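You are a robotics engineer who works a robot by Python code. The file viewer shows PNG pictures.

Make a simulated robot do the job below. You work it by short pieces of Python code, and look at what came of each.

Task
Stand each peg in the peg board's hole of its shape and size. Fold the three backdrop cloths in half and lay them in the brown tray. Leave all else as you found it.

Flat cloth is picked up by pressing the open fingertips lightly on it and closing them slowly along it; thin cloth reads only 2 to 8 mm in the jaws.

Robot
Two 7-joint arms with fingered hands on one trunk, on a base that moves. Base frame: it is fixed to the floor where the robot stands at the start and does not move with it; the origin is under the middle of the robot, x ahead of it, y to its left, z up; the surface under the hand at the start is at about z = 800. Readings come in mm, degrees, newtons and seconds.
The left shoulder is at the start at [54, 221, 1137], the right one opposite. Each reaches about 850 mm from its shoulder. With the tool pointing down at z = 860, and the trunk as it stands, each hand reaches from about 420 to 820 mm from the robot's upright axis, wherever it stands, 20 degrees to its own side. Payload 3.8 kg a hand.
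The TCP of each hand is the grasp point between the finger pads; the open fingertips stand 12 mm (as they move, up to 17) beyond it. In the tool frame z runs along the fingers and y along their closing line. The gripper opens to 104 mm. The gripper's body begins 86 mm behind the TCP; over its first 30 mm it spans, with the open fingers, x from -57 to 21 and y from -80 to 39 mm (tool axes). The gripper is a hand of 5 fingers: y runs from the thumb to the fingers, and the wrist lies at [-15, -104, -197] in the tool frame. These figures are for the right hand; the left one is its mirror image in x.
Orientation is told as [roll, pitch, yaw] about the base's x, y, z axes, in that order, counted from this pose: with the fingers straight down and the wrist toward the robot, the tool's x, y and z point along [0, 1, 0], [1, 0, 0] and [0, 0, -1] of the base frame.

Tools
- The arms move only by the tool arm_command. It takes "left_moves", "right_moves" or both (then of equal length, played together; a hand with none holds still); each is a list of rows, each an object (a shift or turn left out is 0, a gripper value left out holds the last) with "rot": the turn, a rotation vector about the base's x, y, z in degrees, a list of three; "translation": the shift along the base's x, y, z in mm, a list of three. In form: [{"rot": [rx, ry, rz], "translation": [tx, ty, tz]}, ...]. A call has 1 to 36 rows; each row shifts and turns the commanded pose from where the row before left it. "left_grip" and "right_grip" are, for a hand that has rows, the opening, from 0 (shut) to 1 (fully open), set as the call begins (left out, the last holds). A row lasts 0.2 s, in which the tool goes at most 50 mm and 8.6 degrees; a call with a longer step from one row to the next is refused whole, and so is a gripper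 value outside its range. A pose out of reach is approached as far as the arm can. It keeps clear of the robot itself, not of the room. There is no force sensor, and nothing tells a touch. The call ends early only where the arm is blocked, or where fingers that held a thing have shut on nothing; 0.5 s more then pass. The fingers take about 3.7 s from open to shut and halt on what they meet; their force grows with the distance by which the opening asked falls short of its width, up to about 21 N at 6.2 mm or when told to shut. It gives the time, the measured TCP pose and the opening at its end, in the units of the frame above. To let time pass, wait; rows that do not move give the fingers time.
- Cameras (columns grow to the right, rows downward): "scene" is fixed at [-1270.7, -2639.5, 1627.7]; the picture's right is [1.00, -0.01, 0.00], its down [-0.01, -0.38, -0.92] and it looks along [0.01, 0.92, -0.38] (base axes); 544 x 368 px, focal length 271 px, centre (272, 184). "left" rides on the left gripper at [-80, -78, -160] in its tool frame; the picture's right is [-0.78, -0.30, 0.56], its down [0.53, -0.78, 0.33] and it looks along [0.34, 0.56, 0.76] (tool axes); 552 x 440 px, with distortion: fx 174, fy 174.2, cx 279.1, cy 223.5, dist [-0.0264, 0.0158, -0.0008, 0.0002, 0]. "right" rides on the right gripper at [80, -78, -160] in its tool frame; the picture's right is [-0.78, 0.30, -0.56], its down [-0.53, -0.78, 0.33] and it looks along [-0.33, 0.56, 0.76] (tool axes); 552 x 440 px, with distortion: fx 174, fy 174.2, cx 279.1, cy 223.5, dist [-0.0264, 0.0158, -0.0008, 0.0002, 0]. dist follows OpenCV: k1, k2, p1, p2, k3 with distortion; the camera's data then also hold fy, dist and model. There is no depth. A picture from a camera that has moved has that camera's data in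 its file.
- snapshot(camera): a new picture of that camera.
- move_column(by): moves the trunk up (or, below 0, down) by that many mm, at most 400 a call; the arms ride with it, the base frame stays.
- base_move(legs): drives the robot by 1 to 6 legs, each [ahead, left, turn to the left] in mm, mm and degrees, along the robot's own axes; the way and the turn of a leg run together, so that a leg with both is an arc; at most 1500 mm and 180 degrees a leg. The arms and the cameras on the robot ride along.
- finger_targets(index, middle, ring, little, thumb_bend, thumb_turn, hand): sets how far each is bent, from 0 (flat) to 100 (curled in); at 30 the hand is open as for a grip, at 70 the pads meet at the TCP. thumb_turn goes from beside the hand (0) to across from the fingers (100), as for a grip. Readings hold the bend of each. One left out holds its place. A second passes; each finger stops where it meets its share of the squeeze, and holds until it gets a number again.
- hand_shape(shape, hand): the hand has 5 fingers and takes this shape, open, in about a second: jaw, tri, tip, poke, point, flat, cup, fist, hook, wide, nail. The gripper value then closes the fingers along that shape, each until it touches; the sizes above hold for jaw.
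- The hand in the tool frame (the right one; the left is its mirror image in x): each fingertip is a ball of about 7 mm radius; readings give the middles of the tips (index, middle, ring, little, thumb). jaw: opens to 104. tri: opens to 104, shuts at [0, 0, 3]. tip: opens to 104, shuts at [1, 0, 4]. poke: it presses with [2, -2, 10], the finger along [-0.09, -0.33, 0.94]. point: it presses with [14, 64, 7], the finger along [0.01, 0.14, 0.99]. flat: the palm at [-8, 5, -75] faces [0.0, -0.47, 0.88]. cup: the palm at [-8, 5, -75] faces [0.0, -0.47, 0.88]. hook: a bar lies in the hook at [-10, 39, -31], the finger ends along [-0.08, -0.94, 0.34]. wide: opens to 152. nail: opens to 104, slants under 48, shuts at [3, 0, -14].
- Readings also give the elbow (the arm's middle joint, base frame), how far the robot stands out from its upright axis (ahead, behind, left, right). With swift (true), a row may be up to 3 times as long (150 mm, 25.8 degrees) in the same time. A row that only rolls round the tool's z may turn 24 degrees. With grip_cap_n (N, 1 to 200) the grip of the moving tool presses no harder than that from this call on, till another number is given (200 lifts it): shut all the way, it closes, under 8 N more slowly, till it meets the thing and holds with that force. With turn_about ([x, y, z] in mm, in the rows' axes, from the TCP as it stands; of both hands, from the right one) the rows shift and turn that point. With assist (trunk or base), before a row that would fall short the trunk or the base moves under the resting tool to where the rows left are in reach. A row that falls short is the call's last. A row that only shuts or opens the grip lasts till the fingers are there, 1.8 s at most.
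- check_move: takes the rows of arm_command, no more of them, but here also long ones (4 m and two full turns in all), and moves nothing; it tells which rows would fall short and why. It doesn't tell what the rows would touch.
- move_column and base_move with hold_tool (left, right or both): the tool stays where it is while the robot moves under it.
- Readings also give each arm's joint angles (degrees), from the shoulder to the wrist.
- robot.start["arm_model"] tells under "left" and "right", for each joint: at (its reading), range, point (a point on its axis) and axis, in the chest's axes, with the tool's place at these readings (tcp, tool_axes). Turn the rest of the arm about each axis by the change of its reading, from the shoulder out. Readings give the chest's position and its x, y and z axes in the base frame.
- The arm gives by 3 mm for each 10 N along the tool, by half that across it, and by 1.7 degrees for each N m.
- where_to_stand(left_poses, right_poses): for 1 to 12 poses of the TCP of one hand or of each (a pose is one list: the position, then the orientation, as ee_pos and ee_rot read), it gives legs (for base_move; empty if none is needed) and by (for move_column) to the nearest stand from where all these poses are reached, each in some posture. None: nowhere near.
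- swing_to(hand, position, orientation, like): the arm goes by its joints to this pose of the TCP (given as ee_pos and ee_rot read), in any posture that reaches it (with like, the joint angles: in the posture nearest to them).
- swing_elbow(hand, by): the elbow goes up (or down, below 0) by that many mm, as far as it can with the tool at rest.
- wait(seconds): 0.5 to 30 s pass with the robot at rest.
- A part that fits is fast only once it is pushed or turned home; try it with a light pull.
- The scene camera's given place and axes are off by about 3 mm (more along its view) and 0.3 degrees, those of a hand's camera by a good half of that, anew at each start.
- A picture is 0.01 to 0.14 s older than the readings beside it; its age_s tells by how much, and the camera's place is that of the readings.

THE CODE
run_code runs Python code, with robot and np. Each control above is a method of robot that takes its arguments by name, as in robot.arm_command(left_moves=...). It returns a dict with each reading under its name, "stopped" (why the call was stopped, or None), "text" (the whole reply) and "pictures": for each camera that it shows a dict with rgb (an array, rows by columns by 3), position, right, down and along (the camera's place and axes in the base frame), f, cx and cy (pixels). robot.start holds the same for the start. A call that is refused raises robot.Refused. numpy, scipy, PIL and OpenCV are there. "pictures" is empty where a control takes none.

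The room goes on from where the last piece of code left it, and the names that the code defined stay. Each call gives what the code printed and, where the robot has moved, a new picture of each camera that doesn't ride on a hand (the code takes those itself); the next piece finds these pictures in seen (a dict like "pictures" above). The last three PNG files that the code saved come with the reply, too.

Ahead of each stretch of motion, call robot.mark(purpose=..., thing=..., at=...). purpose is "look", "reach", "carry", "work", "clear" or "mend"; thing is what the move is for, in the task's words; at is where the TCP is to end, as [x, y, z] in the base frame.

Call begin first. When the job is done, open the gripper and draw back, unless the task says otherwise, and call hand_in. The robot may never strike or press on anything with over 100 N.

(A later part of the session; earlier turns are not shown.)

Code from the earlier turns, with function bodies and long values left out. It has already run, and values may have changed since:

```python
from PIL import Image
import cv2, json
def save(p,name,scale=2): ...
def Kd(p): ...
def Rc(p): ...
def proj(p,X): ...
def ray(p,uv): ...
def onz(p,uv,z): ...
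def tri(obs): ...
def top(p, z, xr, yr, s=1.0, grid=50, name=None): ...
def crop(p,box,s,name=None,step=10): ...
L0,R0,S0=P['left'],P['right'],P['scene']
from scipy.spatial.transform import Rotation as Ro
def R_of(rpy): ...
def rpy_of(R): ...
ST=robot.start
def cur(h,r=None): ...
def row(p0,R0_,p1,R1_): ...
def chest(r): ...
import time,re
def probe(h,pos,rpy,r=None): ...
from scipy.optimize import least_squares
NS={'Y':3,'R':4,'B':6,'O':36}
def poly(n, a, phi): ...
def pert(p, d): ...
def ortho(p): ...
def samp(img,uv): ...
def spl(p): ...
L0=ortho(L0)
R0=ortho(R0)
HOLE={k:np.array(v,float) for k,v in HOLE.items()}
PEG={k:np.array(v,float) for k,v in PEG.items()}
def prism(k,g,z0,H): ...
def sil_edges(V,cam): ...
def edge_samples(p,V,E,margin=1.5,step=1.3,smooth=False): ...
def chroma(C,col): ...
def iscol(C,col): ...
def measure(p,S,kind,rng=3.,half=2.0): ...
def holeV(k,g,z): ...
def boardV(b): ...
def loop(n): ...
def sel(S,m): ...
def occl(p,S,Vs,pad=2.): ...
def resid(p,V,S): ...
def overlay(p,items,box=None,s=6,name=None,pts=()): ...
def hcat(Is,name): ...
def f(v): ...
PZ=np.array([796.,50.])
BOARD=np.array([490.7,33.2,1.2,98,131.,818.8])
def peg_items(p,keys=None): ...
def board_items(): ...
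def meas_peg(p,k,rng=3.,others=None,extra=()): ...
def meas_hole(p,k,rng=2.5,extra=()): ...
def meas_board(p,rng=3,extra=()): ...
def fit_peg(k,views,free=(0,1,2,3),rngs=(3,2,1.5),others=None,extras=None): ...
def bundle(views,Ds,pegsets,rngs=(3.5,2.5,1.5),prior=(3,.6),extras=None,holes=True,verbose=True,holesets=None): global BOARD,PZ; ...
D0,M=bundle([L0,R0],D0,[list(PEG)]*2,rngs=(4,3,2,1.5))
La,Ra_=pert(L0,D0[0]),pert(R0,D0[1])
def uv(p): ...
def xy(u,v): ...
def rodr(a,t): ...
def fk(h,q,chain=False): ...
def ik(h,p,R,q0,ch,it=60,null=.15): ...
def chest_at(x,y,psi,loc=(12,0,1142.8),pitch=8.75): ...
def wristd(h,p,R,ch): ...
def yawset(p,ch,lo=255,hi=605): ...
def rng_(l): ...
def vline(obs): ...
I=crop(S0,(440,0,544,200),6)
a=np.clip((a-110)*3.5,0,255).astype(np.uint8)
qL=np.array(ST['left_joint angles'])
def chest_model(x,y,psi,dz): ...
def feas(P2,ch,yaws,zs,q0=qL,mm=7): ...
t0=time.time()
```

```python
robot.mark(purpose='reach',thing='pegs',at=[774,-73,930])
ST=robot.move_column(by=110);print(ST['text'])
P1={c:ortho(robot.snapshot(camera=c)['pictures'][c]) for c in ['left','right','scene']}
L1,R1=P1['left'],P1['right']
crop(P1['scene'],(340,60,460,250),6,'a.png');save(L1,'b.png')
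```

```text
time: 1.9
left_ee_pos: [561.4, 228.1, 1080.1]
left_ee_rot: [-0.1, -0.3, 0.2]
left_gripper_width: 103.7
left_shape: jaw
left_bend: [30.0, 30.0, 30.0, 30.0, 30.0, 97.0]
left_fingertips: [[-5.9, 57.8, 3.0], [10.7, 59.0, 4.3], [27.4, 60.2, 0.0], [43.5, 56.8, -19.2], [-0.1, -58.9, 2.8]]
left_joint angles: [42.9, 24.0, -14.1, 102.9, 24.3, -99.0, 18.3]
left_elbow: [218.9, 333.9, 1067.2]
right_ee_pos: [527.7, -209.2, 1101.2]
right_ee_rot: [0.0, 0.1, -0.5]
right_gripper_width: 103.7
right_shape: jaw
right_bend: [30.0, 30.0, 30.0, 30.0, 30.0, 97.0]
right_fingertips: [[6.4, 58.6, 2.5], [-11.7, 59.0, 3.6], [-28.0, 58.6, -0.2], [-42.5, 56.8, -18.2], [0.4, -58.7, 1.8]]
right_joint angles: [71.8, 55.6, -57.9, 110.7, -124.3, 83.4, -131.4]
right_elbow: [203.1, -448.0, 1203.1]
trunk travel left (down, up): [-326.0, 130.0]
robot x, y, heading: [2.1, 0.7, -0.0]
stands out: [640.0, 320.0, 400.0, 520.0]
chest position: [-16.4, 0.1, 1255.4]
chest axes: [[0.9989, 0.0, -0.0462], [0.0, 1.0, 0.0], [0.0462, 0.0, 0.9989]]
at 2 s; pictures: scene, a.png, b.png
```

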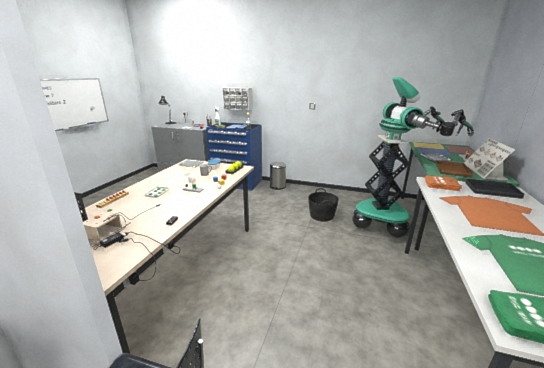

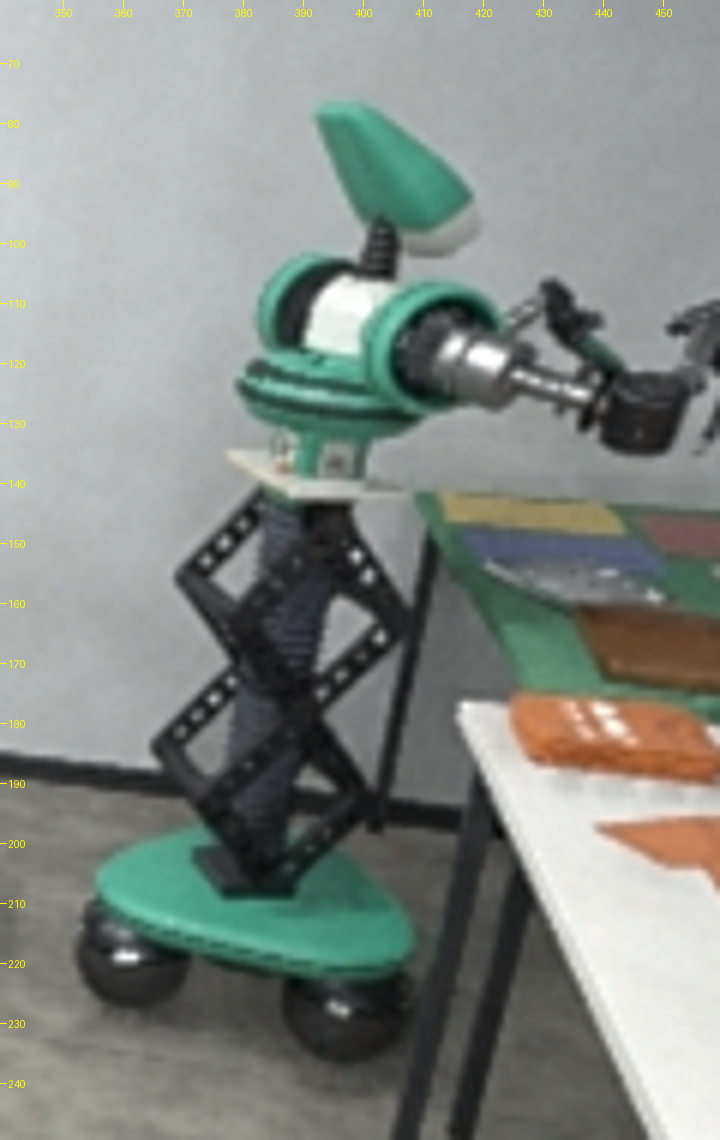

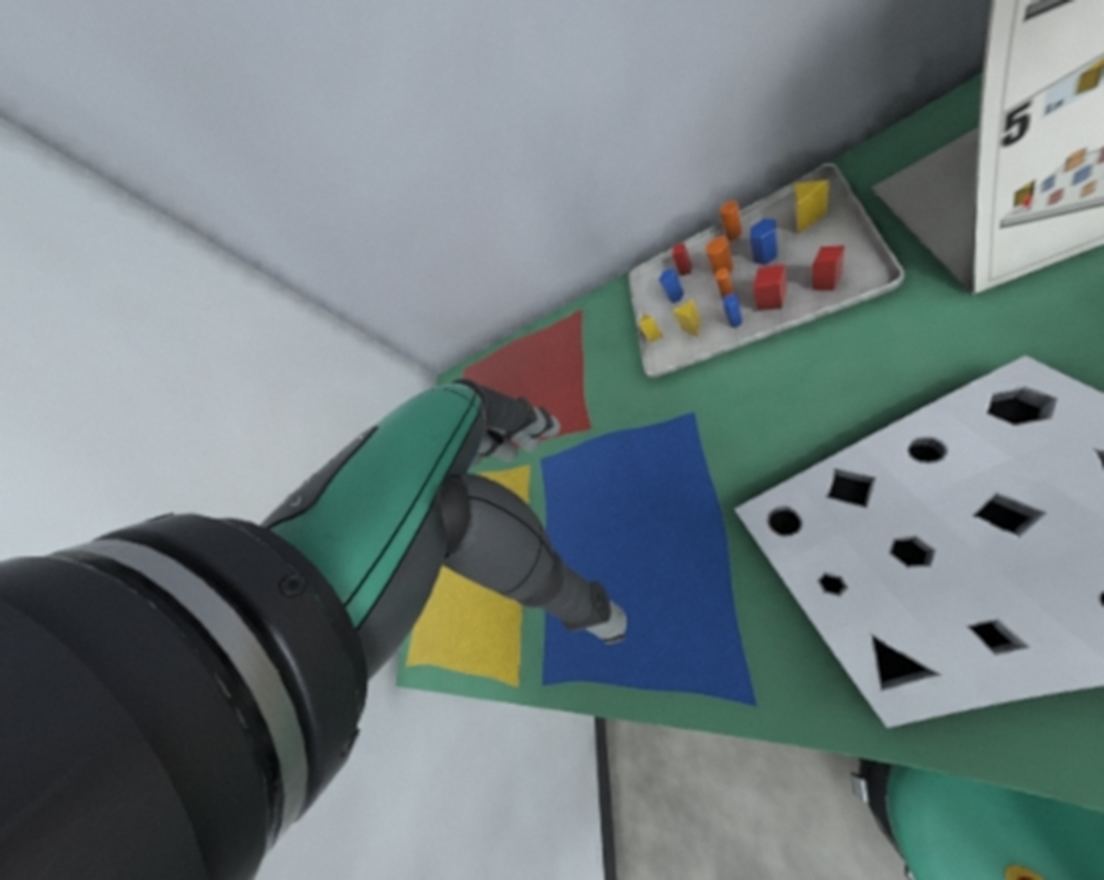

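```python
Ds,M=bundle([L0,R0,L1,R1],[D0[0],D0[1],D0[0],D0[1]],[list(PEG)]*4,rngs=(4,3,2,1.5))
def chest_model(x,y,psi,dz):return chest_at(x,y,psi,(12-.278*dz,0,1142.8+1.024*dz),8.75-.0555*dz)
def f(v):
    x,z,w=v;return np.r_[proj(S0,[x,-w,z])-[373,192.5],proj(S0,[x,w,z])-[365,184.5]]
print('knee',least_squares(f,[-200,450,80]).x)
def f(v):
    x,z,w=v;return np.r_[proj(S0,[x,-w,z])-[378,162],proj(S0,[x,w,z])-[368.7,155.5]]
print('knee',least_squares(f,[-200,800,80]).x)
qL=np.array(ST['left_joint angles'])
for th,v0 in [(86,490),(86,520),(78,480)]:
    t=np.radians(th);u0=293-50-(115*np.cos(t)+115*np.sin(t))
    x,y=xy(u0,v0);ch=chest_model(x,y,-18.7-th,110);print('th',th,v0,round(u0),round(x),round(y))
    Y=range(-135,46,15)
    print('  peg',{k:feas(PEG[k],ch,Y,[838]) for k in ['O2','Y3','R1','O3','B3','R2']})
    print('  hole',{k:feas(HOLE[k],ch,Y,[885]) for k in ['Y3','B1','O3','R1','R2','Y1']})
```

```text
p 1572 rms 0.231 med 0.119
h 1517 rms 0.318 med 0.167
b 392 rms 0.087 med 0.057
D [ 2.6   0.45 -4.8  -0.19  0.61 -0.29]
D [-0.97  0.59  4.88  0.17 -0.01  0.6 ]
D [ 0.64 -1.71 -4.67  0.14  0.46 -0.28]
D [-2.11  0.63  4.59  0.15 -0.09  0.58]
BOARD [490.09  28.49   1.32  97.08 129.08 823.31] PZ [804.49  45.71]
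Y1 peg [866.93 118.56   5.51  54.94] hole [427.92 -70.08   6.58 101.99] gap 1.07
Y2 peg [836.03  70.89   7.95 111.35] hole [491.8  -68.74   8.73  60.86] gap 0.78
Y3 peg [ 873.18 -116.9    10.21   59.16] hole [422.47 123.28  11.26  61.05] gap 1.05
B1 peg [803.07  26.22   6.98  35.35] hole [487.37 124.3    8.46  20.77] gap 1.48
B2 peg [906.07  59.04  10.07   1.17] hole [488.77  60.13  11.63 -19.71] gap 1.56
B3 peg [868.1  -57.43  13.03  48.77] hole [556.16 -66.74  14.56 -17.95] gap 1.53
R1 peg [939.41  24.24   7.39  50.35] hole [424.57  58.59   8.81   0.41] gap 1.41
R2 peg [773.71 -72.43  10.55  33.14] hole [490.28  -4.    11.73  21.44] gap 1.18
R3 peg [798.87 -20.62  13.66  45.57] hole [553.17  61.54  14.45  41.72] gap 0.79
O1 peg [846.74  10.8    6.87   0.  ] hole [426.11  -5.88   8.34   0.  ] gap 1.47
O2 peg [938.54 -54.74  10.15   0.  ] hole [554.72  -2.5   11.47   0.  ] gap 1.32
O3 peg [894.62 -10.36  12.85   0.  ] hole [551.92 125.96  14.4    0.  ] gap 1.54
knee [-200.95  485.89  114.59]
knee [-201.95  816.05  124.1 ]
th 86 490 120 271 426
  peg {'O2': (-90, 15, 8), 'Y3': (-90, 15, 8), 'R1': (-105, 45, 11), 'O3': (-120, 45, 12), 'B3': (-120, 45, 12), 'R2': (-135, 45, 13)}
  hole {'Y3': (-15, -15, 1), 'B1': None, 'O3': None, 'R1': (-135, -30, 3), 'R2': (-135, -15, 9), 'Y1': (-135, -15, 9)}
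th 86 520 120 281 454
  peg {'O2': (-90, 15, 8), 'Y3': (-90, 0, 7), 'R1': (-105, 45, 11), 'O3': (-120, 45, 12), 'B3': (-120, 30, 11), 'R2': (-135, 45, 13)}
  hole {'Y3': (-30, -30, 1), 'B1': (-15, -15, 1), 'O3': (-135, -135, 1), 'R1': (-135, -30, 6), 'R2': (-135, -15, 9), 'Y1': (-135, -15, 9)}
th 78 480 107 255 420
  peg {'O2': (-75, 0, 6), 'Y3': (-90, 0, 7), 'R1': (-105, 45, 11), 'O3': (-105, 45, 11), 'B3': (-105, 30, 10), 'R2': (-135, 45, 13)}
  hole {'Y3': (-30, -15, 2), 'B1': None, 'O3': (-135, 0, 2), 'R1': (-135, -15, 6), 'R2': (-135, -15, 9), 'Y1': (-135, -15, 9)}
at 2 s; pictures: none, as the robot has not moved
```

```python
def arc_to(x,y,psi,r):
    x0,y0,p0=r['robot x, y, heading'];w=np.radians(psi-p0);a=np.radians(p0)
    d=np.array([[np.cos(a),np.sin(a)],[-np.sin(a),np.cos(a)]])@np.array([x-x0,y-y0])
    if abs(w)<1e-4:return [d[0],d[1],0.]
    A=np.array([[np.sin(w),-(1-np.cos(w))],[1-np.cos(w),np.sin(w)]])/w
    v=np.linalg.solve(A,d);return [float(v[0]),float(v[1]),float(psi-p0)]
def arc_path(leg,r,n=11):
    x0,y0,p0=r['robot x, y, heading'];out=[]
    for t in np.linspace(1e-3,1,n):
        w=np.radians(leg[2])*t+1e-9;A=np.array([[np.sin(w),-(1-np.cos(w))],[1-np.cos(w),np.sin(w)]])/w
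        out.append((np.array([x0,y0])+rot2(p0)@A@np.array(leg[:2])*t,p0+leg[2]*t))
    return out
def rot2(a):a=np.radians(a);return np.array([[np.cos(a),-np.sin(a)],[np.sin(a),np.cos(a)]])
x,y=xy(112,550);psi=-18.7-82
ch=chest_model(x,y,psi,110);Y=range(-135,46,15)
print('  peg',{k:feas(PEG[k],ch,Y,[838]) for k in ['O2','Y3','R1','O3','B3','R2']})
print('  hole',{k:feas(HOLE[k],ch,Y,[885]) for k in ['Y3','B1','O3','R1','R2','Y1']})
leg=arc_to(x,y,psi,ST);print(leg)
for c,a in arc_path(leg,ST):
    sc=[uv(c+rot2(a)@np.array(q)) for q in [(115,120),(115,-120),(-205,120)]]
    print(np.round(uv(c)),round(a),'scissor u',round(max(s[0] for s in sc)),'Lhand',np.round(uv(c+rot2(a)@np.array([620,270]))),'Rhand',np.round(uv(c+rot2(a)@np.array([590,-250]))),'Lelbow',np.round(uv(c+rot2(a)@np.array([220,400]))))
print('sheet TL',uv(np.array([778,-172])))
```

```text
peg {'O2': (-60, -15, 4), 'Y3': (-75, -30, 4), 'R1': (-90, 30, 9), 'O3': (-105, 30, 10), 'B3': (-105, 15, 9), 'R2': (-135, 30, 12)}
  hole {'Y3': (-135, -30, 4), 'B1': (-135, -15, 3), 'O3': (-135, -15, 4), 'R1': (-135, -30, 8), 'R2': (-135, -15, 9), 'Y1': (-135, -15, 9)}
[-221.48592450228207, 599.087971743861, -100.7]
[1. 2.] 0 scissor u 149 Lhand [503. 455.] Rhand [640. -47.] Lelbow [ 82. 451.]
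[-34.  55.] -10 scissor u 97 Lhand [539. 414.] Rhand [ 586. -105.] Lelbow [124. 483.]
[-60. 113.] -20 scissor u 58 Lhand [567. 367.] Rhand [ 523. -153.] Lelbow [171. 507.]
[-75. 175.] -30 scissor u 62 Lhand [587. 315.] Rhand [ 453. -188.] Lelbow [221. 523.]
[-79. 239.] -40 scissor u 72 Lhand [597. 261.] Rhand [ 377. -211.] Lelbow [273. 529.]
[-72. 302.] -50 scissor u 89 Lhand [597. 206.] Rhand [ 299. -221.] Lelbow [325. 527.]
[-54. 363.] -60 scissor u 112 Lhand [588. 151.] Rhand [ 220. -216.] Lelbow [377. 515.]
[-26. 420.] -71 scissor u 140 Lhand [570. 100.] Rhand [ 143. -198.] Lelbow [425. 494.]
[ 12. 471.] -81 scissor u 172 Lhand [543.  52.] Rhand [  70. -167.] Lelbow [469. 466.]
[ 59. 515.] -91 scissor u 208 Lhand [508.   9.] Rhand [   4. -123.] Lelbow [507. 430.]
[112. 550.] -101 scissor u 247 Lhand [466. -26.] Rhand [-53. -69.] Lelbow [539. 388.]
sheet TL [792.08  86.52]
at 2 s; pictures: none, as the robot has not moved
```

```python
ST=robot.base_move(legs=[leg]);print(ST['text'])
print('stand uv',uv(np.array(ST['robot x, y, heading'][:2])))
```

```text
time: 10.9
left_ee_pos: [404.5, -119.6, 1081.9]
left_ee_rot: [-0.1, -0.4, -97.6]
left_gripper_width: 103.7
left_shape: jaw
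left_bend: [30.0, 30.0, 30.0, 30.0, 30.0, 97.0]
left_fingertips: [[-5.9, 57.8, 3.0], [10.7, 59.0, 4.3], [27.4, 60.2, 0.0], [43.5, 56.8, -19.2], [-0.1, -58.9, 2.8]]
left_joint angles: [43.0, 24.1, -14.0, 102.9, 24.3, -99.0, 18.3]
left_elbow: [555.0, 204.8, 1067.0]
right_ee_pos: [-24.5, -27.0, 1102.9]
right_ee_rot: [0.0, 0.0, -98.3]
right_gripper_width: 103.7
right_shape: jaw
right_bend: [30.0, 30.0, 30.0, 30.0, 30.0, 97.0]
right_fingertips: [[6.4, 58.6, 2.5], [-11.7, 59.0, 3.6], [-28.0, 58.6, -0.2], [-42.5, 56.8, -18.2], [0.4, -58.7, 1.8]]
right_joint angles: [72.0, 55.5, -57.8, 110.7, -124.2, 83.6, -131.5]
right_elbow: [-217.0, 327.0, 1202.7]
trunk travel left (down, up): [-326.0, 130.0]
robot x, y, heading: [255.1, 464.6, -98.1]
stands out: [640.0, 380.0, 400.0, 520.0]
chest position: [256.6, 483.9, 1255.6]
chest axes: [[-0.1351, -0.9897, -0.0462], [0.9908, -0.1353, 0.0], [-0.0063, -0.0458, 0.9989]]
stopped in leg 1: the robot was blocked (the scanner: something stands in the base's way); the commanded pose is now the measured one
stand uv [ 92.68 521.86]
at 11 s; pictures: scene
```

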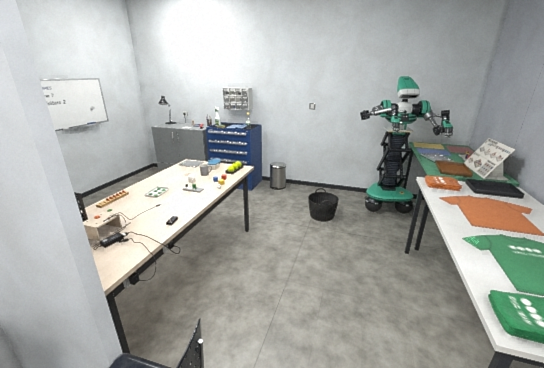

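```python
P2={c:ortho(robot.snapshot(camera=c)['pictures'][c]) for c in ['left','right','scene']}
crop(P2['scene'],(345,60,475,230),7,'a.png');save(P2['left'],'b.png')
ch=chest(ST);Y=range(-135,46,15);qL=np.array(ST['left_joint angles'])
print('  peg',{k:feas(PEG[k],ch,Y,[838]) for k in PEG})
print('  hole',{k:feas(HOLE[k],ch,Y,[885]) for k in HOLE})
```

```text
peg {'Y1': (-135, 45, 13), 'Y2': (-135, 45, 13), 'Y3': (-60, -30, 3), 'B1': (-135, 45, 13), 'B2': (-105, 45, 11), 'B3': (-90, 15, 8), 'R1': (-90, 30, 9), 'R2': (-120, 30, 11), 'R3': (-135, 45, 13), 'O1': (-120, 45, 12), 'O2': (-60, -15, 4), 'O3': (-90, 30, 9)}
  hole {'O3': (-135, 0, 5), 'R3': (-135, 0, 10), 'O2': (-135, 15, 11), 'B3': (-135, 15, 11), 'B1': (-135, -15, 3), 'B2': (-135, -15, 9), 'R2': (-135, -15, 9), 'Y2': (-135, 0, 10), 'Y3': (-135, -15, 4), 'R1': (-135, -15, 9), 'O1': (-135, -15, 9), 'Y1': (-135, -15, 9)}
at 11 s; pictures: a.png, b.png
```

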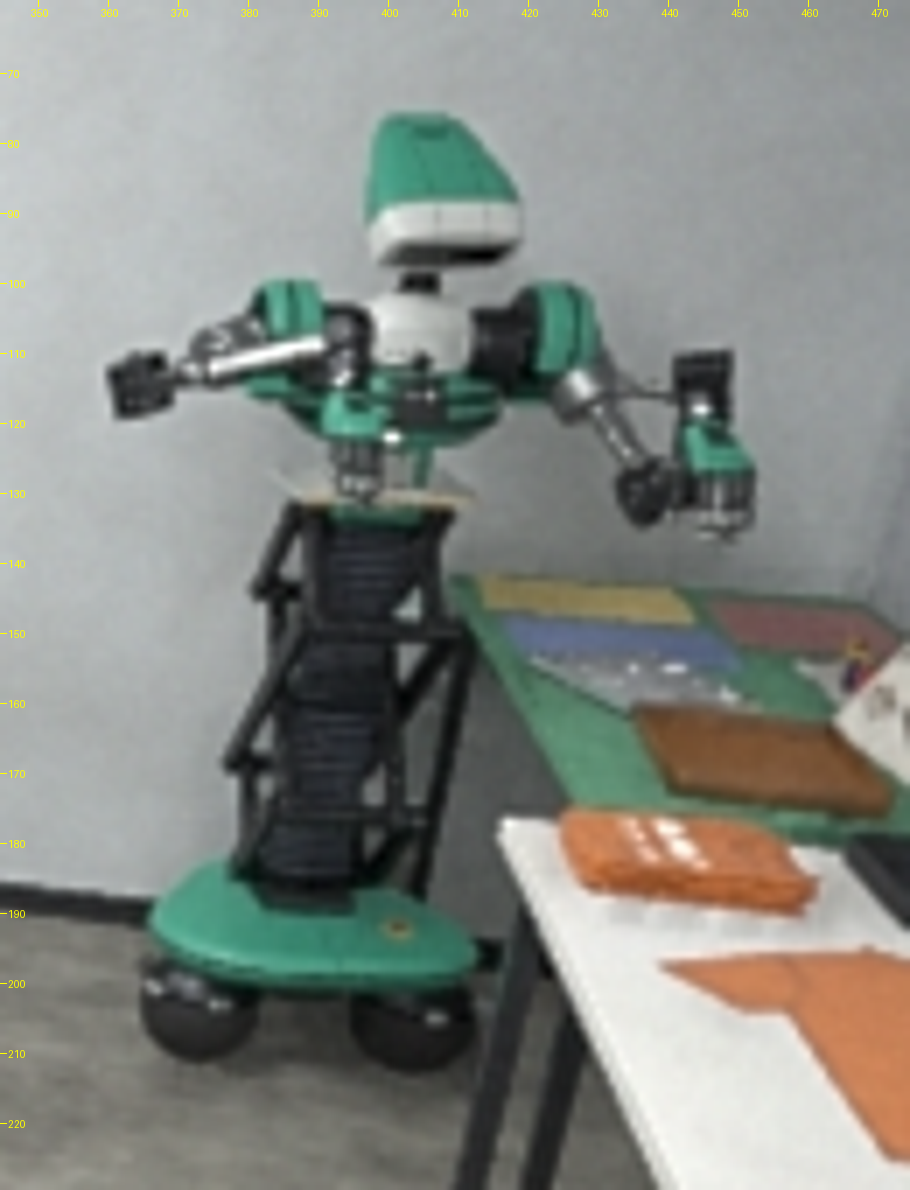

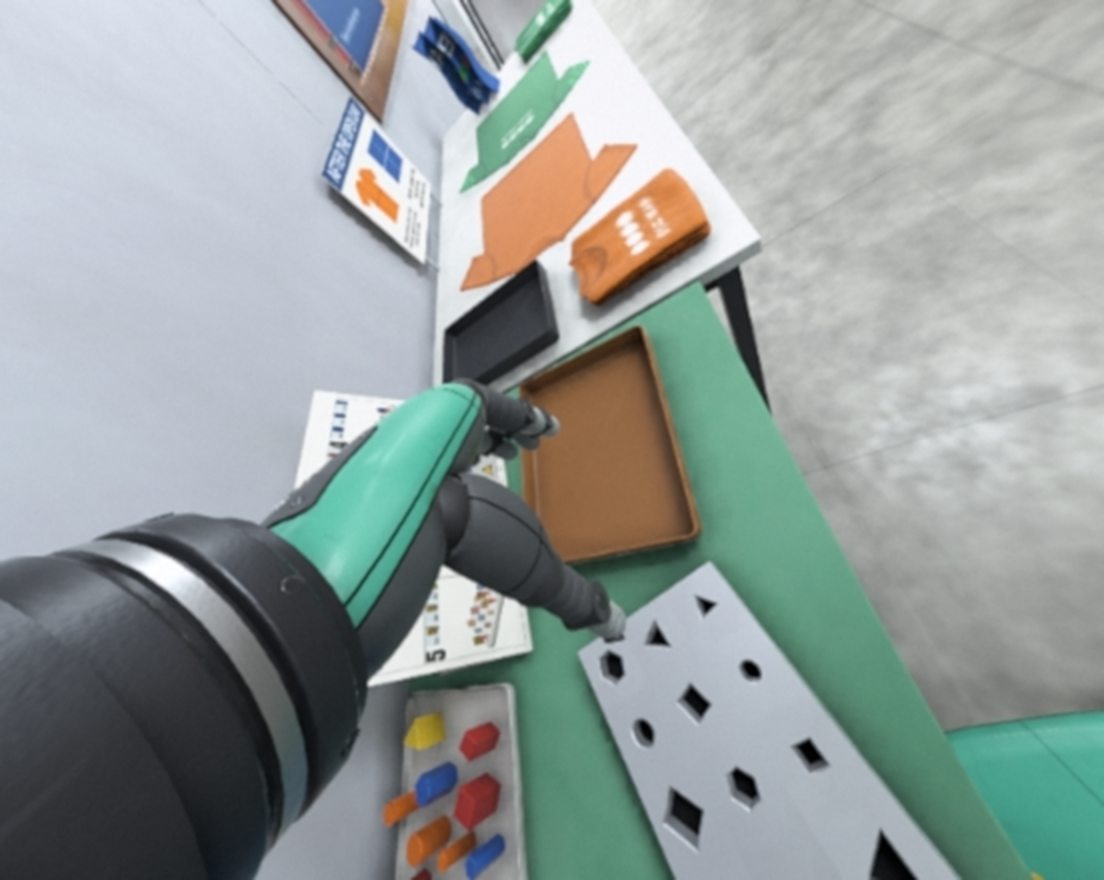

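```python
robot.mark(purpose='reach',thing='small hexagonal peg',at=[803,26,880])
ST=robot.hand_shape(shape='tri',hand='left');print(ST['text'])
def snap(c='left'):return ortho(robot.snapshot(camera=c)['pictures'][c])
L2=snap();R2_=snap('right');save(L2,'a.png');save(R2_,'b.png')
hcat([overlay(pert(L2,Ds[2]),board_items(),(250,260,552,440),4),overlay(pert(L2,Ds[2]),peg_items(L2),(170,330,280,440),6)],'c.png')
```

```text
time: 11.8
left_ee_pos: [404.5, -119.6, 1081.9]
left_ee_rot: [-0.1, -0.4, -97.6]
left_gripper_width: 102.2
left_shape: tri
left_bend: [31.0, 30.0, 92.0, 93.0, 30.0, 97.0]
left_fingertips: [[-8.3, 57.7, 3.0], [8.7, 59.4, 3.9], [24.8, -8.0, -50.5], [37.1, -9.3, -55.6], [-0.1, -58.9, 2.8]]
left_joint angles: [43.0, 24.1, -14.0, 102.9, 24.3, -99.0, 18.3]
left_elbow: [555.0, 204.8, 1067.0]
right_ee_pos: [-24.5, -27.0, 1102.9]
right_ee_rot: [0.0, 0.0, -98.3]
right_gripper_width: 103.7
right_shape: jaw
right_bend: [30.0, 30.0, 30.0, 30.0, 30.0, 97.0]
right_fingertips: [[6.4, 58.6, 2.5], [-11.7, 59.0, 3.6], [-28.0, 58.6, -0.2], [-42.5, 56.8, -18.2], [0.4, -58.7, 1.8]]
right_joint angles: [72.0, 55.5, -57.8, 110.7, -124.2, 83.6, -131.5]
right_elbow: [-217.0, 327.0, 1202.7]
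trunk travel left (down, up): [-326.0, 130.0]
robot x, y, heading: [255.1, 464.6, -98.1]
stands out: [640.0, 380.0, 400.0, 520.0]
chest position: [256.6, 484.0, 1255.6]
chest axes: [[-0.1351, -0.9898, -0.0462], [0.9908, -0.1353, 0.0], [-0.0063, -0.0458, 0.9989]]
at 12 s; pictures: scene, a.png, b.png, c.png
```

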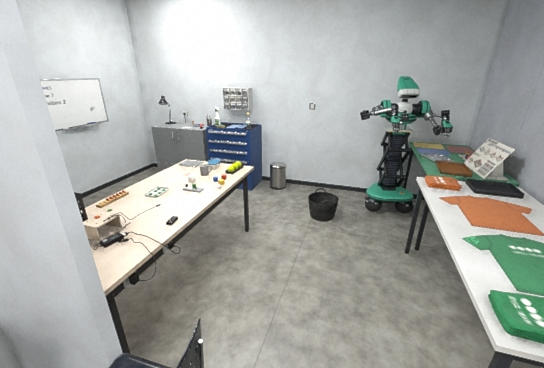

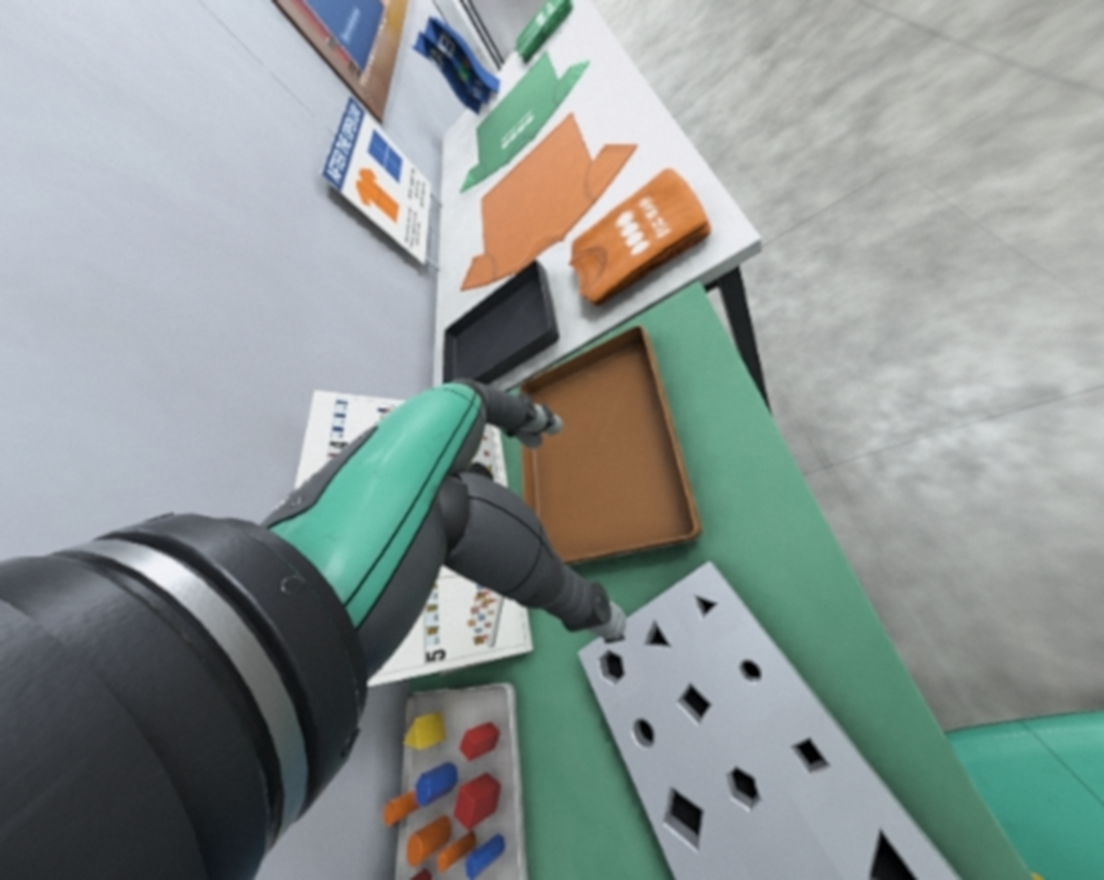

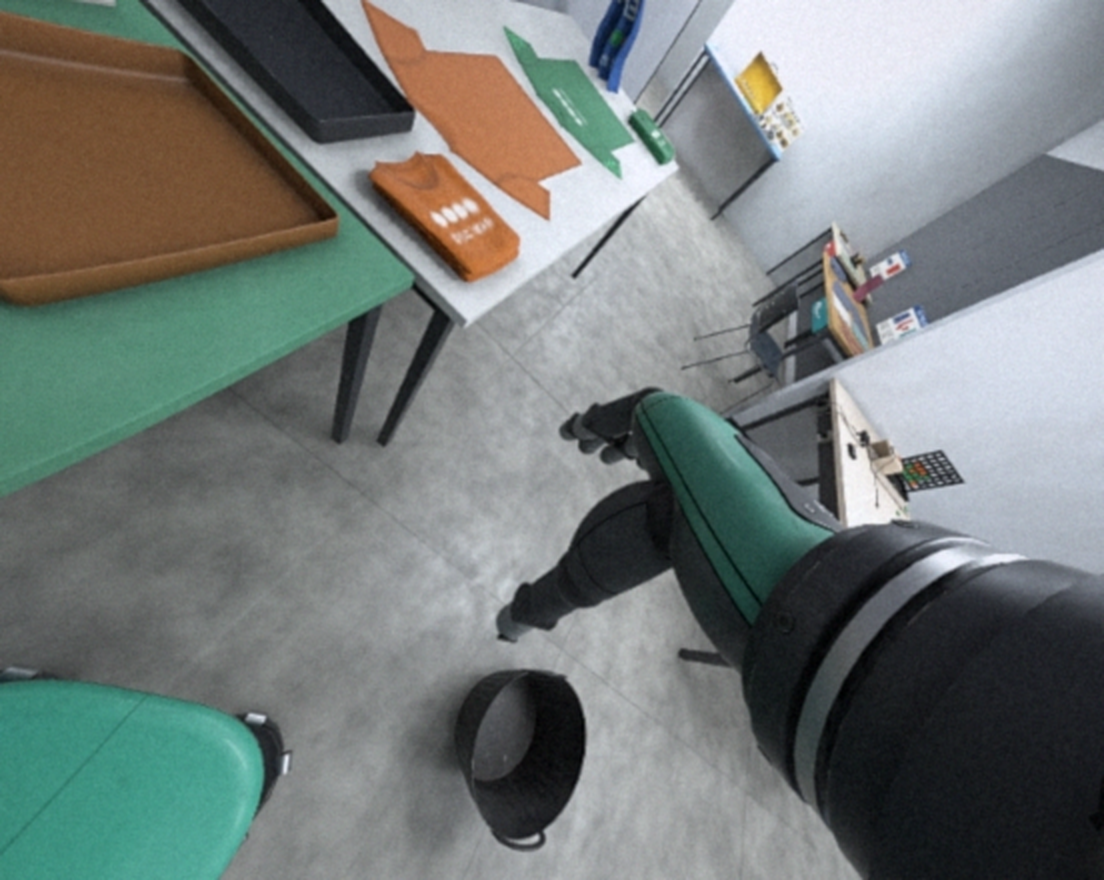

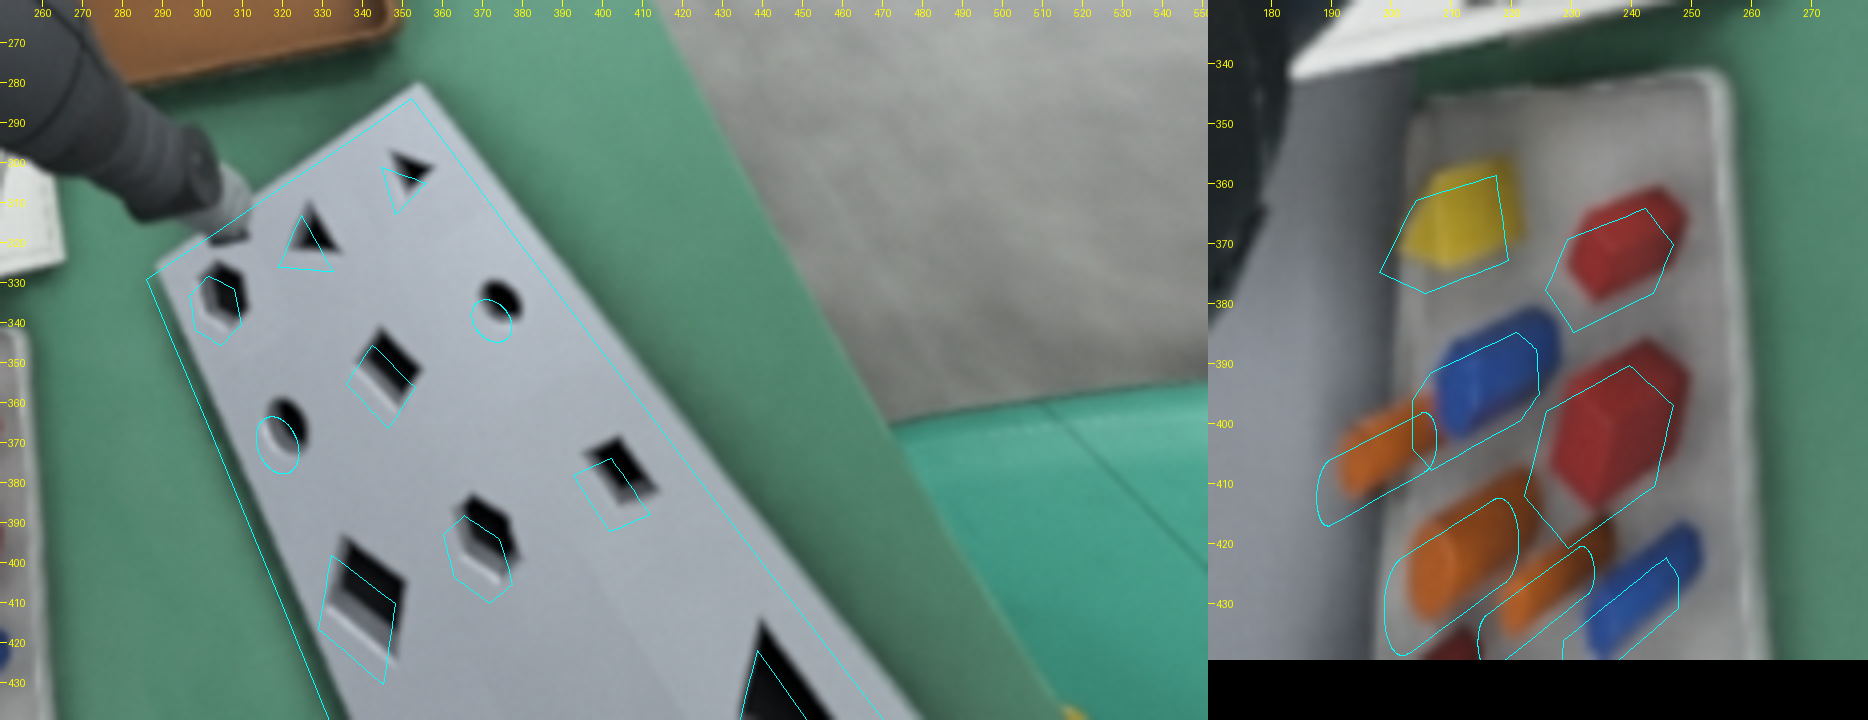

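```python
LEFT=list(PEG)      # pegs still in the tray
PLACED={}           # name -> vertices
def tool_of(r,h='left'):return np.array(r[h+'_ee_pos'],float),R_of(r[h+'_ee_rot'])
def handmask(p,r,h='left'):
    m=np.zeros((440,552),np.uint8)
    cv2.fillPoly(m,[np.array([(0,276),(85,253),(130,258),(188,202),(232,186),(247,198),(243,238),(229,287),(189,342),(184,377),(139,440),(0,440)])],1)
    t,R=tool_of(r,h);F=np.array(r[h+'_fingertips'])
    def cap(A,B,ra,rb):
        for s in np.linspace(0,1,14):
            X=t+R@(np.array(A)*(1-s)+np.array(B)*s);u=proj(p,X);d=(X-p['position'])@p['along']
            cv2.circle(m,(int(round(u[0])),int(round(u[1]))),int(round((ra*(1-s)+rb*s)*174/d*1.08+1.5)),1,-1)
    for i in (0,1):
        k=np.array([F[i][0],48,-68.]);mid=(k+F[i])/2+np.array([0,.25*(59-F[i][1])+6,.1*(59-F[i][1])])
        cap(k,mid,12,10);cap(mid,F[i],10,7.5)
    k=np.array([-3,-25,-85.]);mid=(k+F[4])/2+np.array([0,-6-.12*(59+F[4][1]),0])
    cap(k,mid,22,15);cap(mid,F[4]*.8+mid*.2,15,11);cap(F[4]*.8+mid*.2,F[4],11,8)
    return m
_occl0=occl
def occl(p,S,Vs,pad=2.):
    if 'mask' in p:
        u=np.clip(np.round(S['u']).astype(int),0,[551,439]);S=sel(S,p['mask'][u[:,1],u[:,0]]==0)
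    if len(S['u'])==0:return S
    return _occl0(p,S,Vs,pad)
def look(h='left'):
    r=robot.snapshot(camera=h);p=ortho(r['pictures'][h]);spl(p)
    rr=r if h+'_ee_pos' in r else ST
    p['r']={k:v for k,v in rr.items() if k!='pictures'}
    if h=='left':p['mask']=handmask(p,rr)
    return p
def gather(p,rng,pegs,holes,extra=(),board=True):
    M=[];occ=list(PLACED.values())+list(extra)
    for k in pegs:
        S=meas_peg(p,k,rng,LEFT,extra)
        if S is not None:M.append((prism(k,PEG[k],*PZ),S,1.))
    for k in holes:
        S=meas_hole(p,k,rng,occ)
        if S is not None:M.append((holeV(k,HOLE[k],BOARD[5]),S,.8))
    if board:
        S=meas_board(p,rng,occ)
        if S is not None:M.append((boardV(BOARD),S,1.5))
    return M
def localize(p0,D,rngs=(6,4,2.5,1.5,1.5),prior=(3,.5),pegs=None,holes=None,extra=(),board=True,verbose=True):
    pegs=LEFT if pegs is None else pegs;holes=[k for k in HOLE if k not in PLACED] if holes is None else holes
    Dp=np.array(D,float);D=Dp.copy();w=np.array([1/prior[0]]*3+[1/prior[1]]*3)
    for rng in rngs:
        M=gather(pert(p0,D),rng,pegs,holes,extra,board)
        def rs(v):p=pert(p0,v);return np.concatenate([resid(p,V,S)*a for V,S,a in M])/.5
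        for it in range(4):
            r=rs(D);J=np.stack([(rs(D+np.eye(6)[i]*1e-3)-r)/1e-3 for i in range(6)],1)
            wt=1/(1+(r/(.8 if rng<2 else rng))**2)
            A=J.T@(J*wt[:,None])+np.diag(w*w);D=D-np.linalg.solve(A,J.T@(wt*r)+w*w*(D-Dp))
    if verbose:print('loc D',D,'n',len(r),'med',round(np.median(np.abs(r))*.5,3),'sd',np.sqrt(np.diag(np.linalg.inv(A))))
    p=pert(p0,D);p['D']=D;p['raw']=p0;return p
L2=look();print(L2['r'].keys())
Rz=Ro.from_euler('z',-98,degrees=True).as_matrix()
Dg=np.r_[Rz@Ds[2][:3],Rz@Ds[2][3:]]
L2c=localize(L2,Dg,rngs=(8,6,4,2.5,1.5),prior=(8,1))
I=overlay(L2c,board_items()+peg_items(L2c),(160,170,552,440),4)
m=cv2.resize(L2['mask'][170:440,160:552],None,fx=4,fy=4,interpolation=cv2.INTER_NEAREST);a=np.array(I);cs,_=cv2.findContours(m,cv2.RETR_LIST,cv2.CHAIN_APPROX_NONE);cv2.drawContours(a,cs,-1,(255,0,0),1);Image.fromarray(a).save('a.png')
from shapely.geometry import Polygon
```

```text
dict_keys(['stopped', 'text', 'time', 'left_ee_pos', 'left_ee_rot', 'left_gripper_width', 'left_shape', 'left_bend', 'left_fingertips', 'left_joint angles', 'left_elbow', 'right_ee_pos', 'right_ee_rot', 'right_gripper_width', 'right_shape', 'right_bend', 'right_fingertips', 'right_joint angles', 'right_elbow', 'trunk travel left (down, up)', 'robot x, y, heading', 'stands out', 'chest position', 'chest axes'])
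loc D [ 3.86 -1.28 -5.12  0.72 -0.2  -0.2 ] n 698 med 0.208 sd [0.31 1.04 0.41 0.13 0.05 0.02]
Traceback (most recent call last):
  File "code23", line 61, in <module>
    from shapely.geometry import Polygon
ModuleNotFoundError: No module named 'shapely'
at 12 s; pictures: a.png
```

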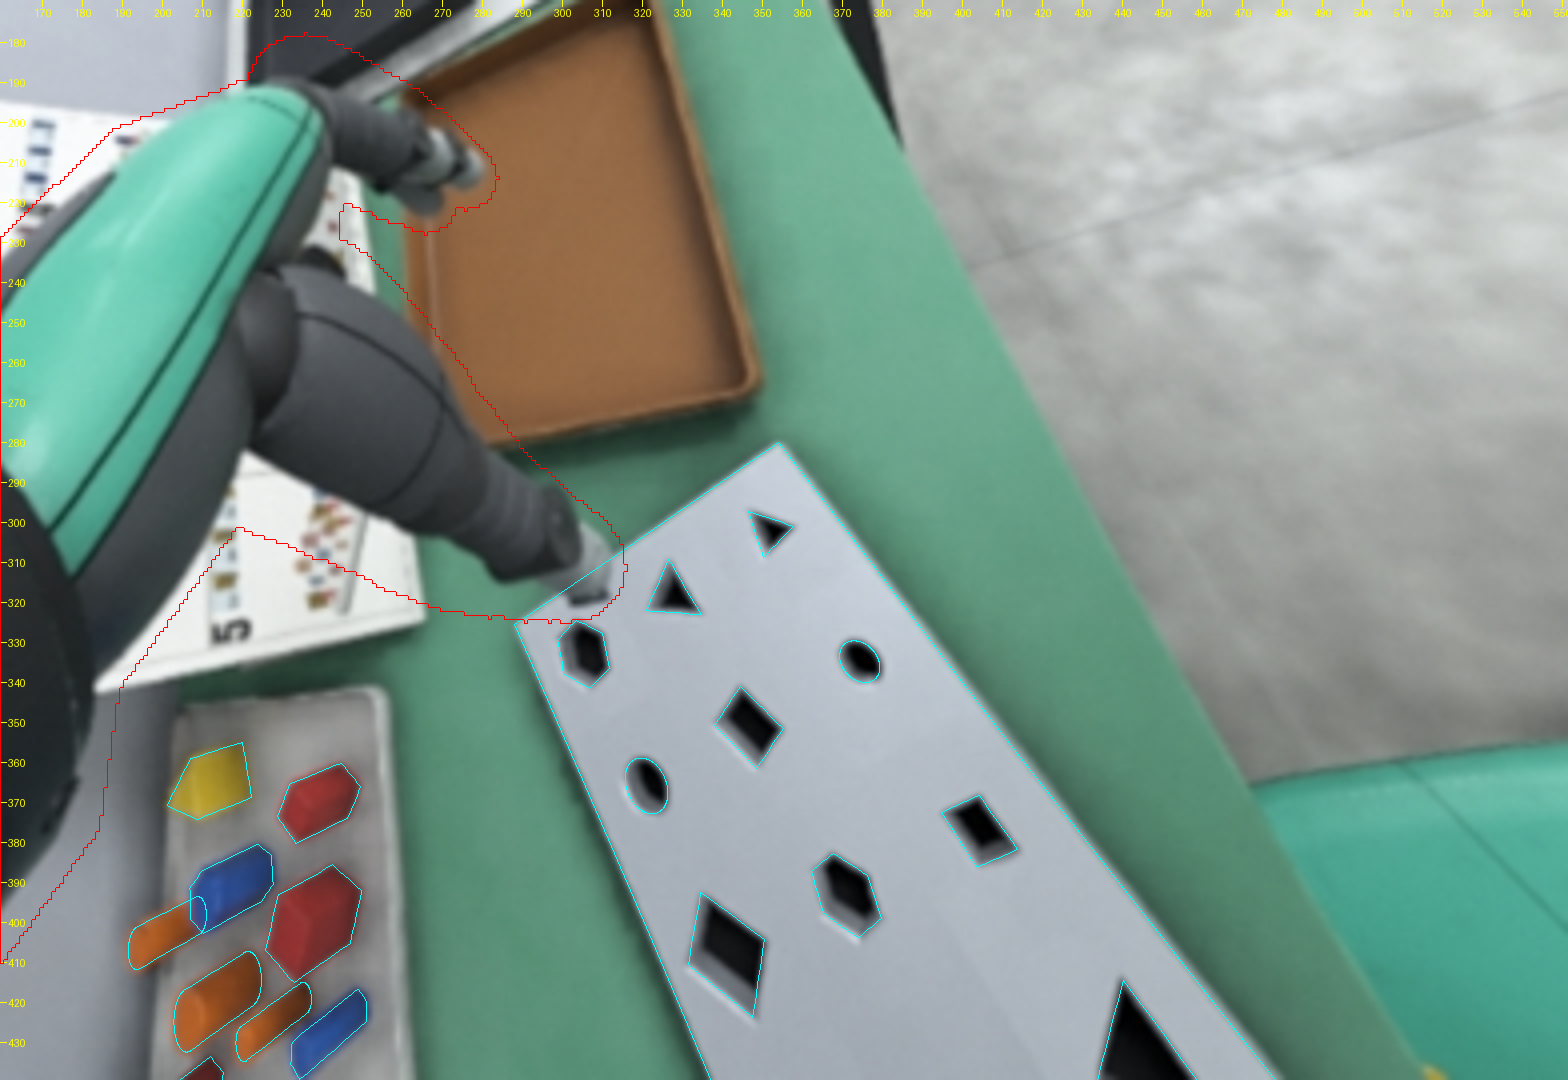

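```python
Ds,M=bundle([L0,R0,L1,R1,L2],Ds+[L2c['D']],[list(PEG)]*5,rngs=(2.5,1.5),verbose=False);print(np.array(Ds));print(BOARD,PZ)
def grip_geom(k,mode):
    # returns (thumb tip y, finger tip y) relative to the peg centre when shut on it
    a=PEG[k][2]+.2
    if k[0]=='R':return -(a+7),a+np.sqrt(49-max(0,8.5-a)**2)
    if k[0]=='O':return -(a+7),np.sqrt((a+7)**2-8.5**2)
    if k[0]=='B':return -(a+7),a+np.sqrt(49-max(0,8.5-a*.577)**2)
    return (-(a+7),2*a-.7) if mode=='A' else (-(2*a+7),a+7)
def cands(k):
    ph=PEG[k][3];out=[]
    if k[0]=='O':return [(y,'') for y in range(-110,21,10)]
    st=360/NS[k[0]]
    for m,o in ([('A',180),('B',0)] if k[0]=='Y' else [('',0)]):
        out+=[(round(ph+o+i*st,1),m) for i in range(-8,4) if -112<ph+o+i*st<25]
    return out
def clearance(k,yaw,mode,others,gap=6):
    t,f=grip_geom(k,mode);pts=[]
    for x in(-8.5,8.5):
        for dy in(0,6):pts.append((x,f+gap+dy,7.5))
    for dy in(0,8):pts.append((0,t-gap-dy,9))
    R=R_of((0,0,yaw))[:2,:2];best=99,None
    for x,y,r in pts:
        c=PEG[k][:2]+R@[x,y]
        for o in others:
            if o==k:continue
            d=-cv2.pointPolygonTest((poly(NS[o[0]],PEG[o][2],PEG[o][3])+PEG[o][:2]).astype(np.float32),tuple(map(float,c)),True)-r
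            if d<best[0]:best=d,o
    return round(best[0],1),best[1]
for k in PEG:print(k,[(y,m,*clearance(k,y,m,PEG)) for y,m in cands(k)])
```

```text
[[ 1.88  1.07 -4.42 -0.27  0.63 -0.3 ]
 [-1.9   0.08  5.67  0.15  0.01  0.6 ]
 [ 0.09 -0.35 -4.05 -0.01  0.51 -0.29]
 [-3.05  0.4   5.78  0.1  -0.07  0.57]
 [ 3.1  -1.19 -2.98  0.61 -0.08 -0.16]]
[489.23  28.11   1.31  97.4  129.73 822.86] [803.97  45.78]
Y1 [(np.float64(-4.9), 'A', 28.0, 'Y2'), (np.float64(-64.9), 'B', 18.1, 'Y2')]
Y2 [(np.float64(-68.7), 'A', 18.0, 'O1'), (np.float64(-8.7), 'B', 26.1, 'B2')]
Y3 [(np.float64(-1.2), 'A', 37.9, 'B3'), (np.float64(-61.2), 'B', 4.9, 'B3')]
B1 [(np.float64(-97.0), '', 0.2, 'R3'), (np.float64(-37.0), '', 6.1, 'O1'), (np.float64(23.0), '', 10.4, 'O1')]
B2 [(np.float64(-58.8), '', 3.1, 'R1'), (np.float64(1.2), '', 9.4, 'R1')]
B3 [(np.float64(-70.7), '', 3.4, 'Y3'), (np.float64(-10.7), '', 19.6, 'O2')]
R1 [(np.float64(-39.7), '', 1.0, 'B2')]
R2 [(np.float64(-56.7), '', 25.2, 'R3')]
R3 [(np.float64(-44.3), '', 19.4, 'B1')]
O1 [(-110, '', 10.7, 'R3'), (-100, '', 11.3, 'Y2'), (-90, '', 8.9, 'Y2'), (-80, '', 8.5, 'Y2'), (-70, '', 10.2, 'Y2'), (-60, '', 8.7, 'O3'), (-50, '', 7.3, 'O3'), (-40, '', 6.1, 'B1'), (-30, '', 2.8, 'B1'), (-20, '', 1.7, 'B1'), (-10, '', 3.3, 'B1'), (0, '', 5.9, 'B1'), (10, '', 8.4, 'O3'), (20, '', 8.6, 'R3')]
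O2 [(-110, '', 31.2, 'R1'), (-100, '', 28.9, 'R1'), (-90, '', 23.9, 'O3'), (-80, '', 18.9, 'O3'), (-70, '', 14.5, 'O3'), (-60, '', 11.2, 'O3'), (-50, '', 9.4, 'O3'), (-40, '', 9.5, 'O3'), (-30, '', 11.4, 'O3'), (-20, '', 14.8, 'O3'), (-10, '', 16.6, 'B3'), (0, '', 16.0, 'B3'), (10, '', 17.4, 'B3'), (20, '', 19.7, 'B3')]
O3 [(-110, '', 1.3, 'B3'), (-100, '', 2.2, 'B3'), (-90, '', 4.1, 'B3'), (-80, '', 6.9, 'B3'), (-70, '', 10.8, 'B3'), (-60, '', 13.4, 'O2'), (-50, '', 10.2, 'O1'), (-40, '', 5.6, 'O1'), (-30, '', 2.6, 'O1'), (-20, '', 2.4, 'O1'), (-10, '', 5.0, 'O1'), (0, '', 9.4, 'O1'), (10, '', 11.7, 'R1'), (20, '', 9.9, 'R1')]
at 12 s; pictures: none, as the robot has not moved
```

```python
from scipy.spatial.transform import Slerp
def path_rows(p0,Rs,wps,R1=None,vmax=40,wmax=7.,blend=40,rspan=(0,1),nmin=1,ease=True):
    pts=[np.array(p0,float)]+[np.array(w,float) for w in wps];D=[pts[0]]
    for i in range(1,len(pts)-1):
        a,b,c=pts[i-1],pts[i],pts[i+1];la,lc=np.linalg.norm(b-a),np.linalg.norm(c-b)
        bl=blend[i-1] if hasattr(blend,'__len__') else blend
        A=b+(a-b)*min(.5,bl/max(la,1e-6));C=b+(c-b)*min(.5,bl/max(lc,1e-6))
        D+=[(1-t)**2*A+2*t*(1-t)*b+t*t*C for t in np.linspace(0,1,12)]
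    D.append(pts[-1]);D=np.array(D);s=np.r_[0,np.cumsum(np.linalg.norm(np.diff(D,axis=0),axis=1)+1e-9)]
    R1=Rs if R1 is None else R1;rv=Ro.from_matrix(R1@Rs.T).as_rotvec(degrees=True)
    for n in range(nmin,37):
        w=np.ones(n)
        if ease and n>=3:w[0]=.5;w[-1]=.4
        if ease and n>=6:w[0]=.35;w[1]=.75;w[-1]=.25;w[-2]=.6
        f=np.r_[0,np.cumsum(w)]/w.sum();Pp=np.stack([np.interp(f*s[-1],s,D[:,i]) for i in range(3)],1)
        g=np.clip((f-rspan[0])/(rspan[1]-rspan[0]),0,1)
        if np.linalg.norm(np.diff(Pp,axis=0),axis=1).max()<=vmax and np.diff(g).max()*np.linalg.norm(rv)<=wmax:break
    else:raise ValueError('too long')
    return [{'translation':[float(v) for v in a],'rot':[float(v) for v in rv*b]} for a,b in zip(np.diff(Pp,axis=0),np.diff(g))]
def brief(r,h='left'):
    print('t',r['time'],h,r[h+'_ee_pos'],r[h+'_ee_rot'],'w',r[h+'_gripper_width'],'q',r[h+'_joint angles'],'elb',r[h+'_elbow'],'chest z',r['chest position'][2],'STOP' if r['stopped'] else '',r['stopped'] or '')
def go(wps,R1=None,grip=None,h='left',check=True,cap=None,extra_rows=0,**kw):
    global ST
    p0,Rs=tool_of(ST,h);rows=path_rows(p0,Rs,wps,R1,**kw)+[{'translation':[0,0,0]}]*extra_rows
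    if check:
        t=robot.check_move(**{h+'_moves':rows})['text']
        if 'every row' not in t:print('NOT MOVED:',t);return False
    a={h+'_moves':rows}
    if grip is not None:a[h+'_grip']=float(np.clip(grip/104,0,1))
    if cap:a['grip_cap_n']=cap
    ST=robot.arm_command(**a);brief(ST,h);return True
k='R2';tgt=np.r_[PEG[k][:2],888]
robot.mark(purpose='reach',thing='medium square peg',at=[774,-72,842])
go([np.r_[xy(560,180),990],tgt],R_of((0,0,-56.7)),grip=34,blend=120)
print(ST['left_fingertips'],ST['left_bend'])
A=look();Ac=localize(A,[2,0,-4,.3,.3,-.2],prior=(5,1),rngs=(8,6,4,2.5,1.5))
def show(p,items,box,s,name=None,pts=()):
    I=overlay(p,items,box,s,pts=pts);a=np.array(I)
    if 'mask' in p:
        m=cv2.resize(p['mask'][box[1]:box[3],box[0]:box[2]],None,fx=s,fy=s,interpolation=cv2.INTER_NEAREST);cs,_=cv2.findContours(m,cv2.RETR_LIST,cv2.CHAIN_APPROX_NONE);cv2.drawContours(a,cs,-1,(255,0,0),1)
    I=Image.fromarray(a)
    if name:I.save(name)
    return I
save(A,'a.png');show(Ac,peg_items(Ac),(200,190,380,340),8,'b.png')
```

```text
t 15.1 left [774.1, -72.6, 888.2] [0.3, 0.2, -56.8] w 34.7 q [9.8, 36.2, 20.8, 84.5, 18.2, -69.8, 20.9] elb [641.9, 334.9, 1030.0] chest z 1255.6  
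[[-8.4, 24.2, 3.8], [9.5, 24.7, 3.9], [24.9, -6.8, -55.0], [36.4, -8.4, -62.1], [-0.4, -25.6, 2.7]] [57.0, 57.0, 95.0, 96.0, 57.0, 100.0]
loc D [ 5.49  0.13 -5.15  0.86 -0.03 -0.11] n 410 med 0.237 sd [0.53 0.51 0.5  0.11 0.14 0.06]
at 15 s; pictures: scene, a.png, b.png
```

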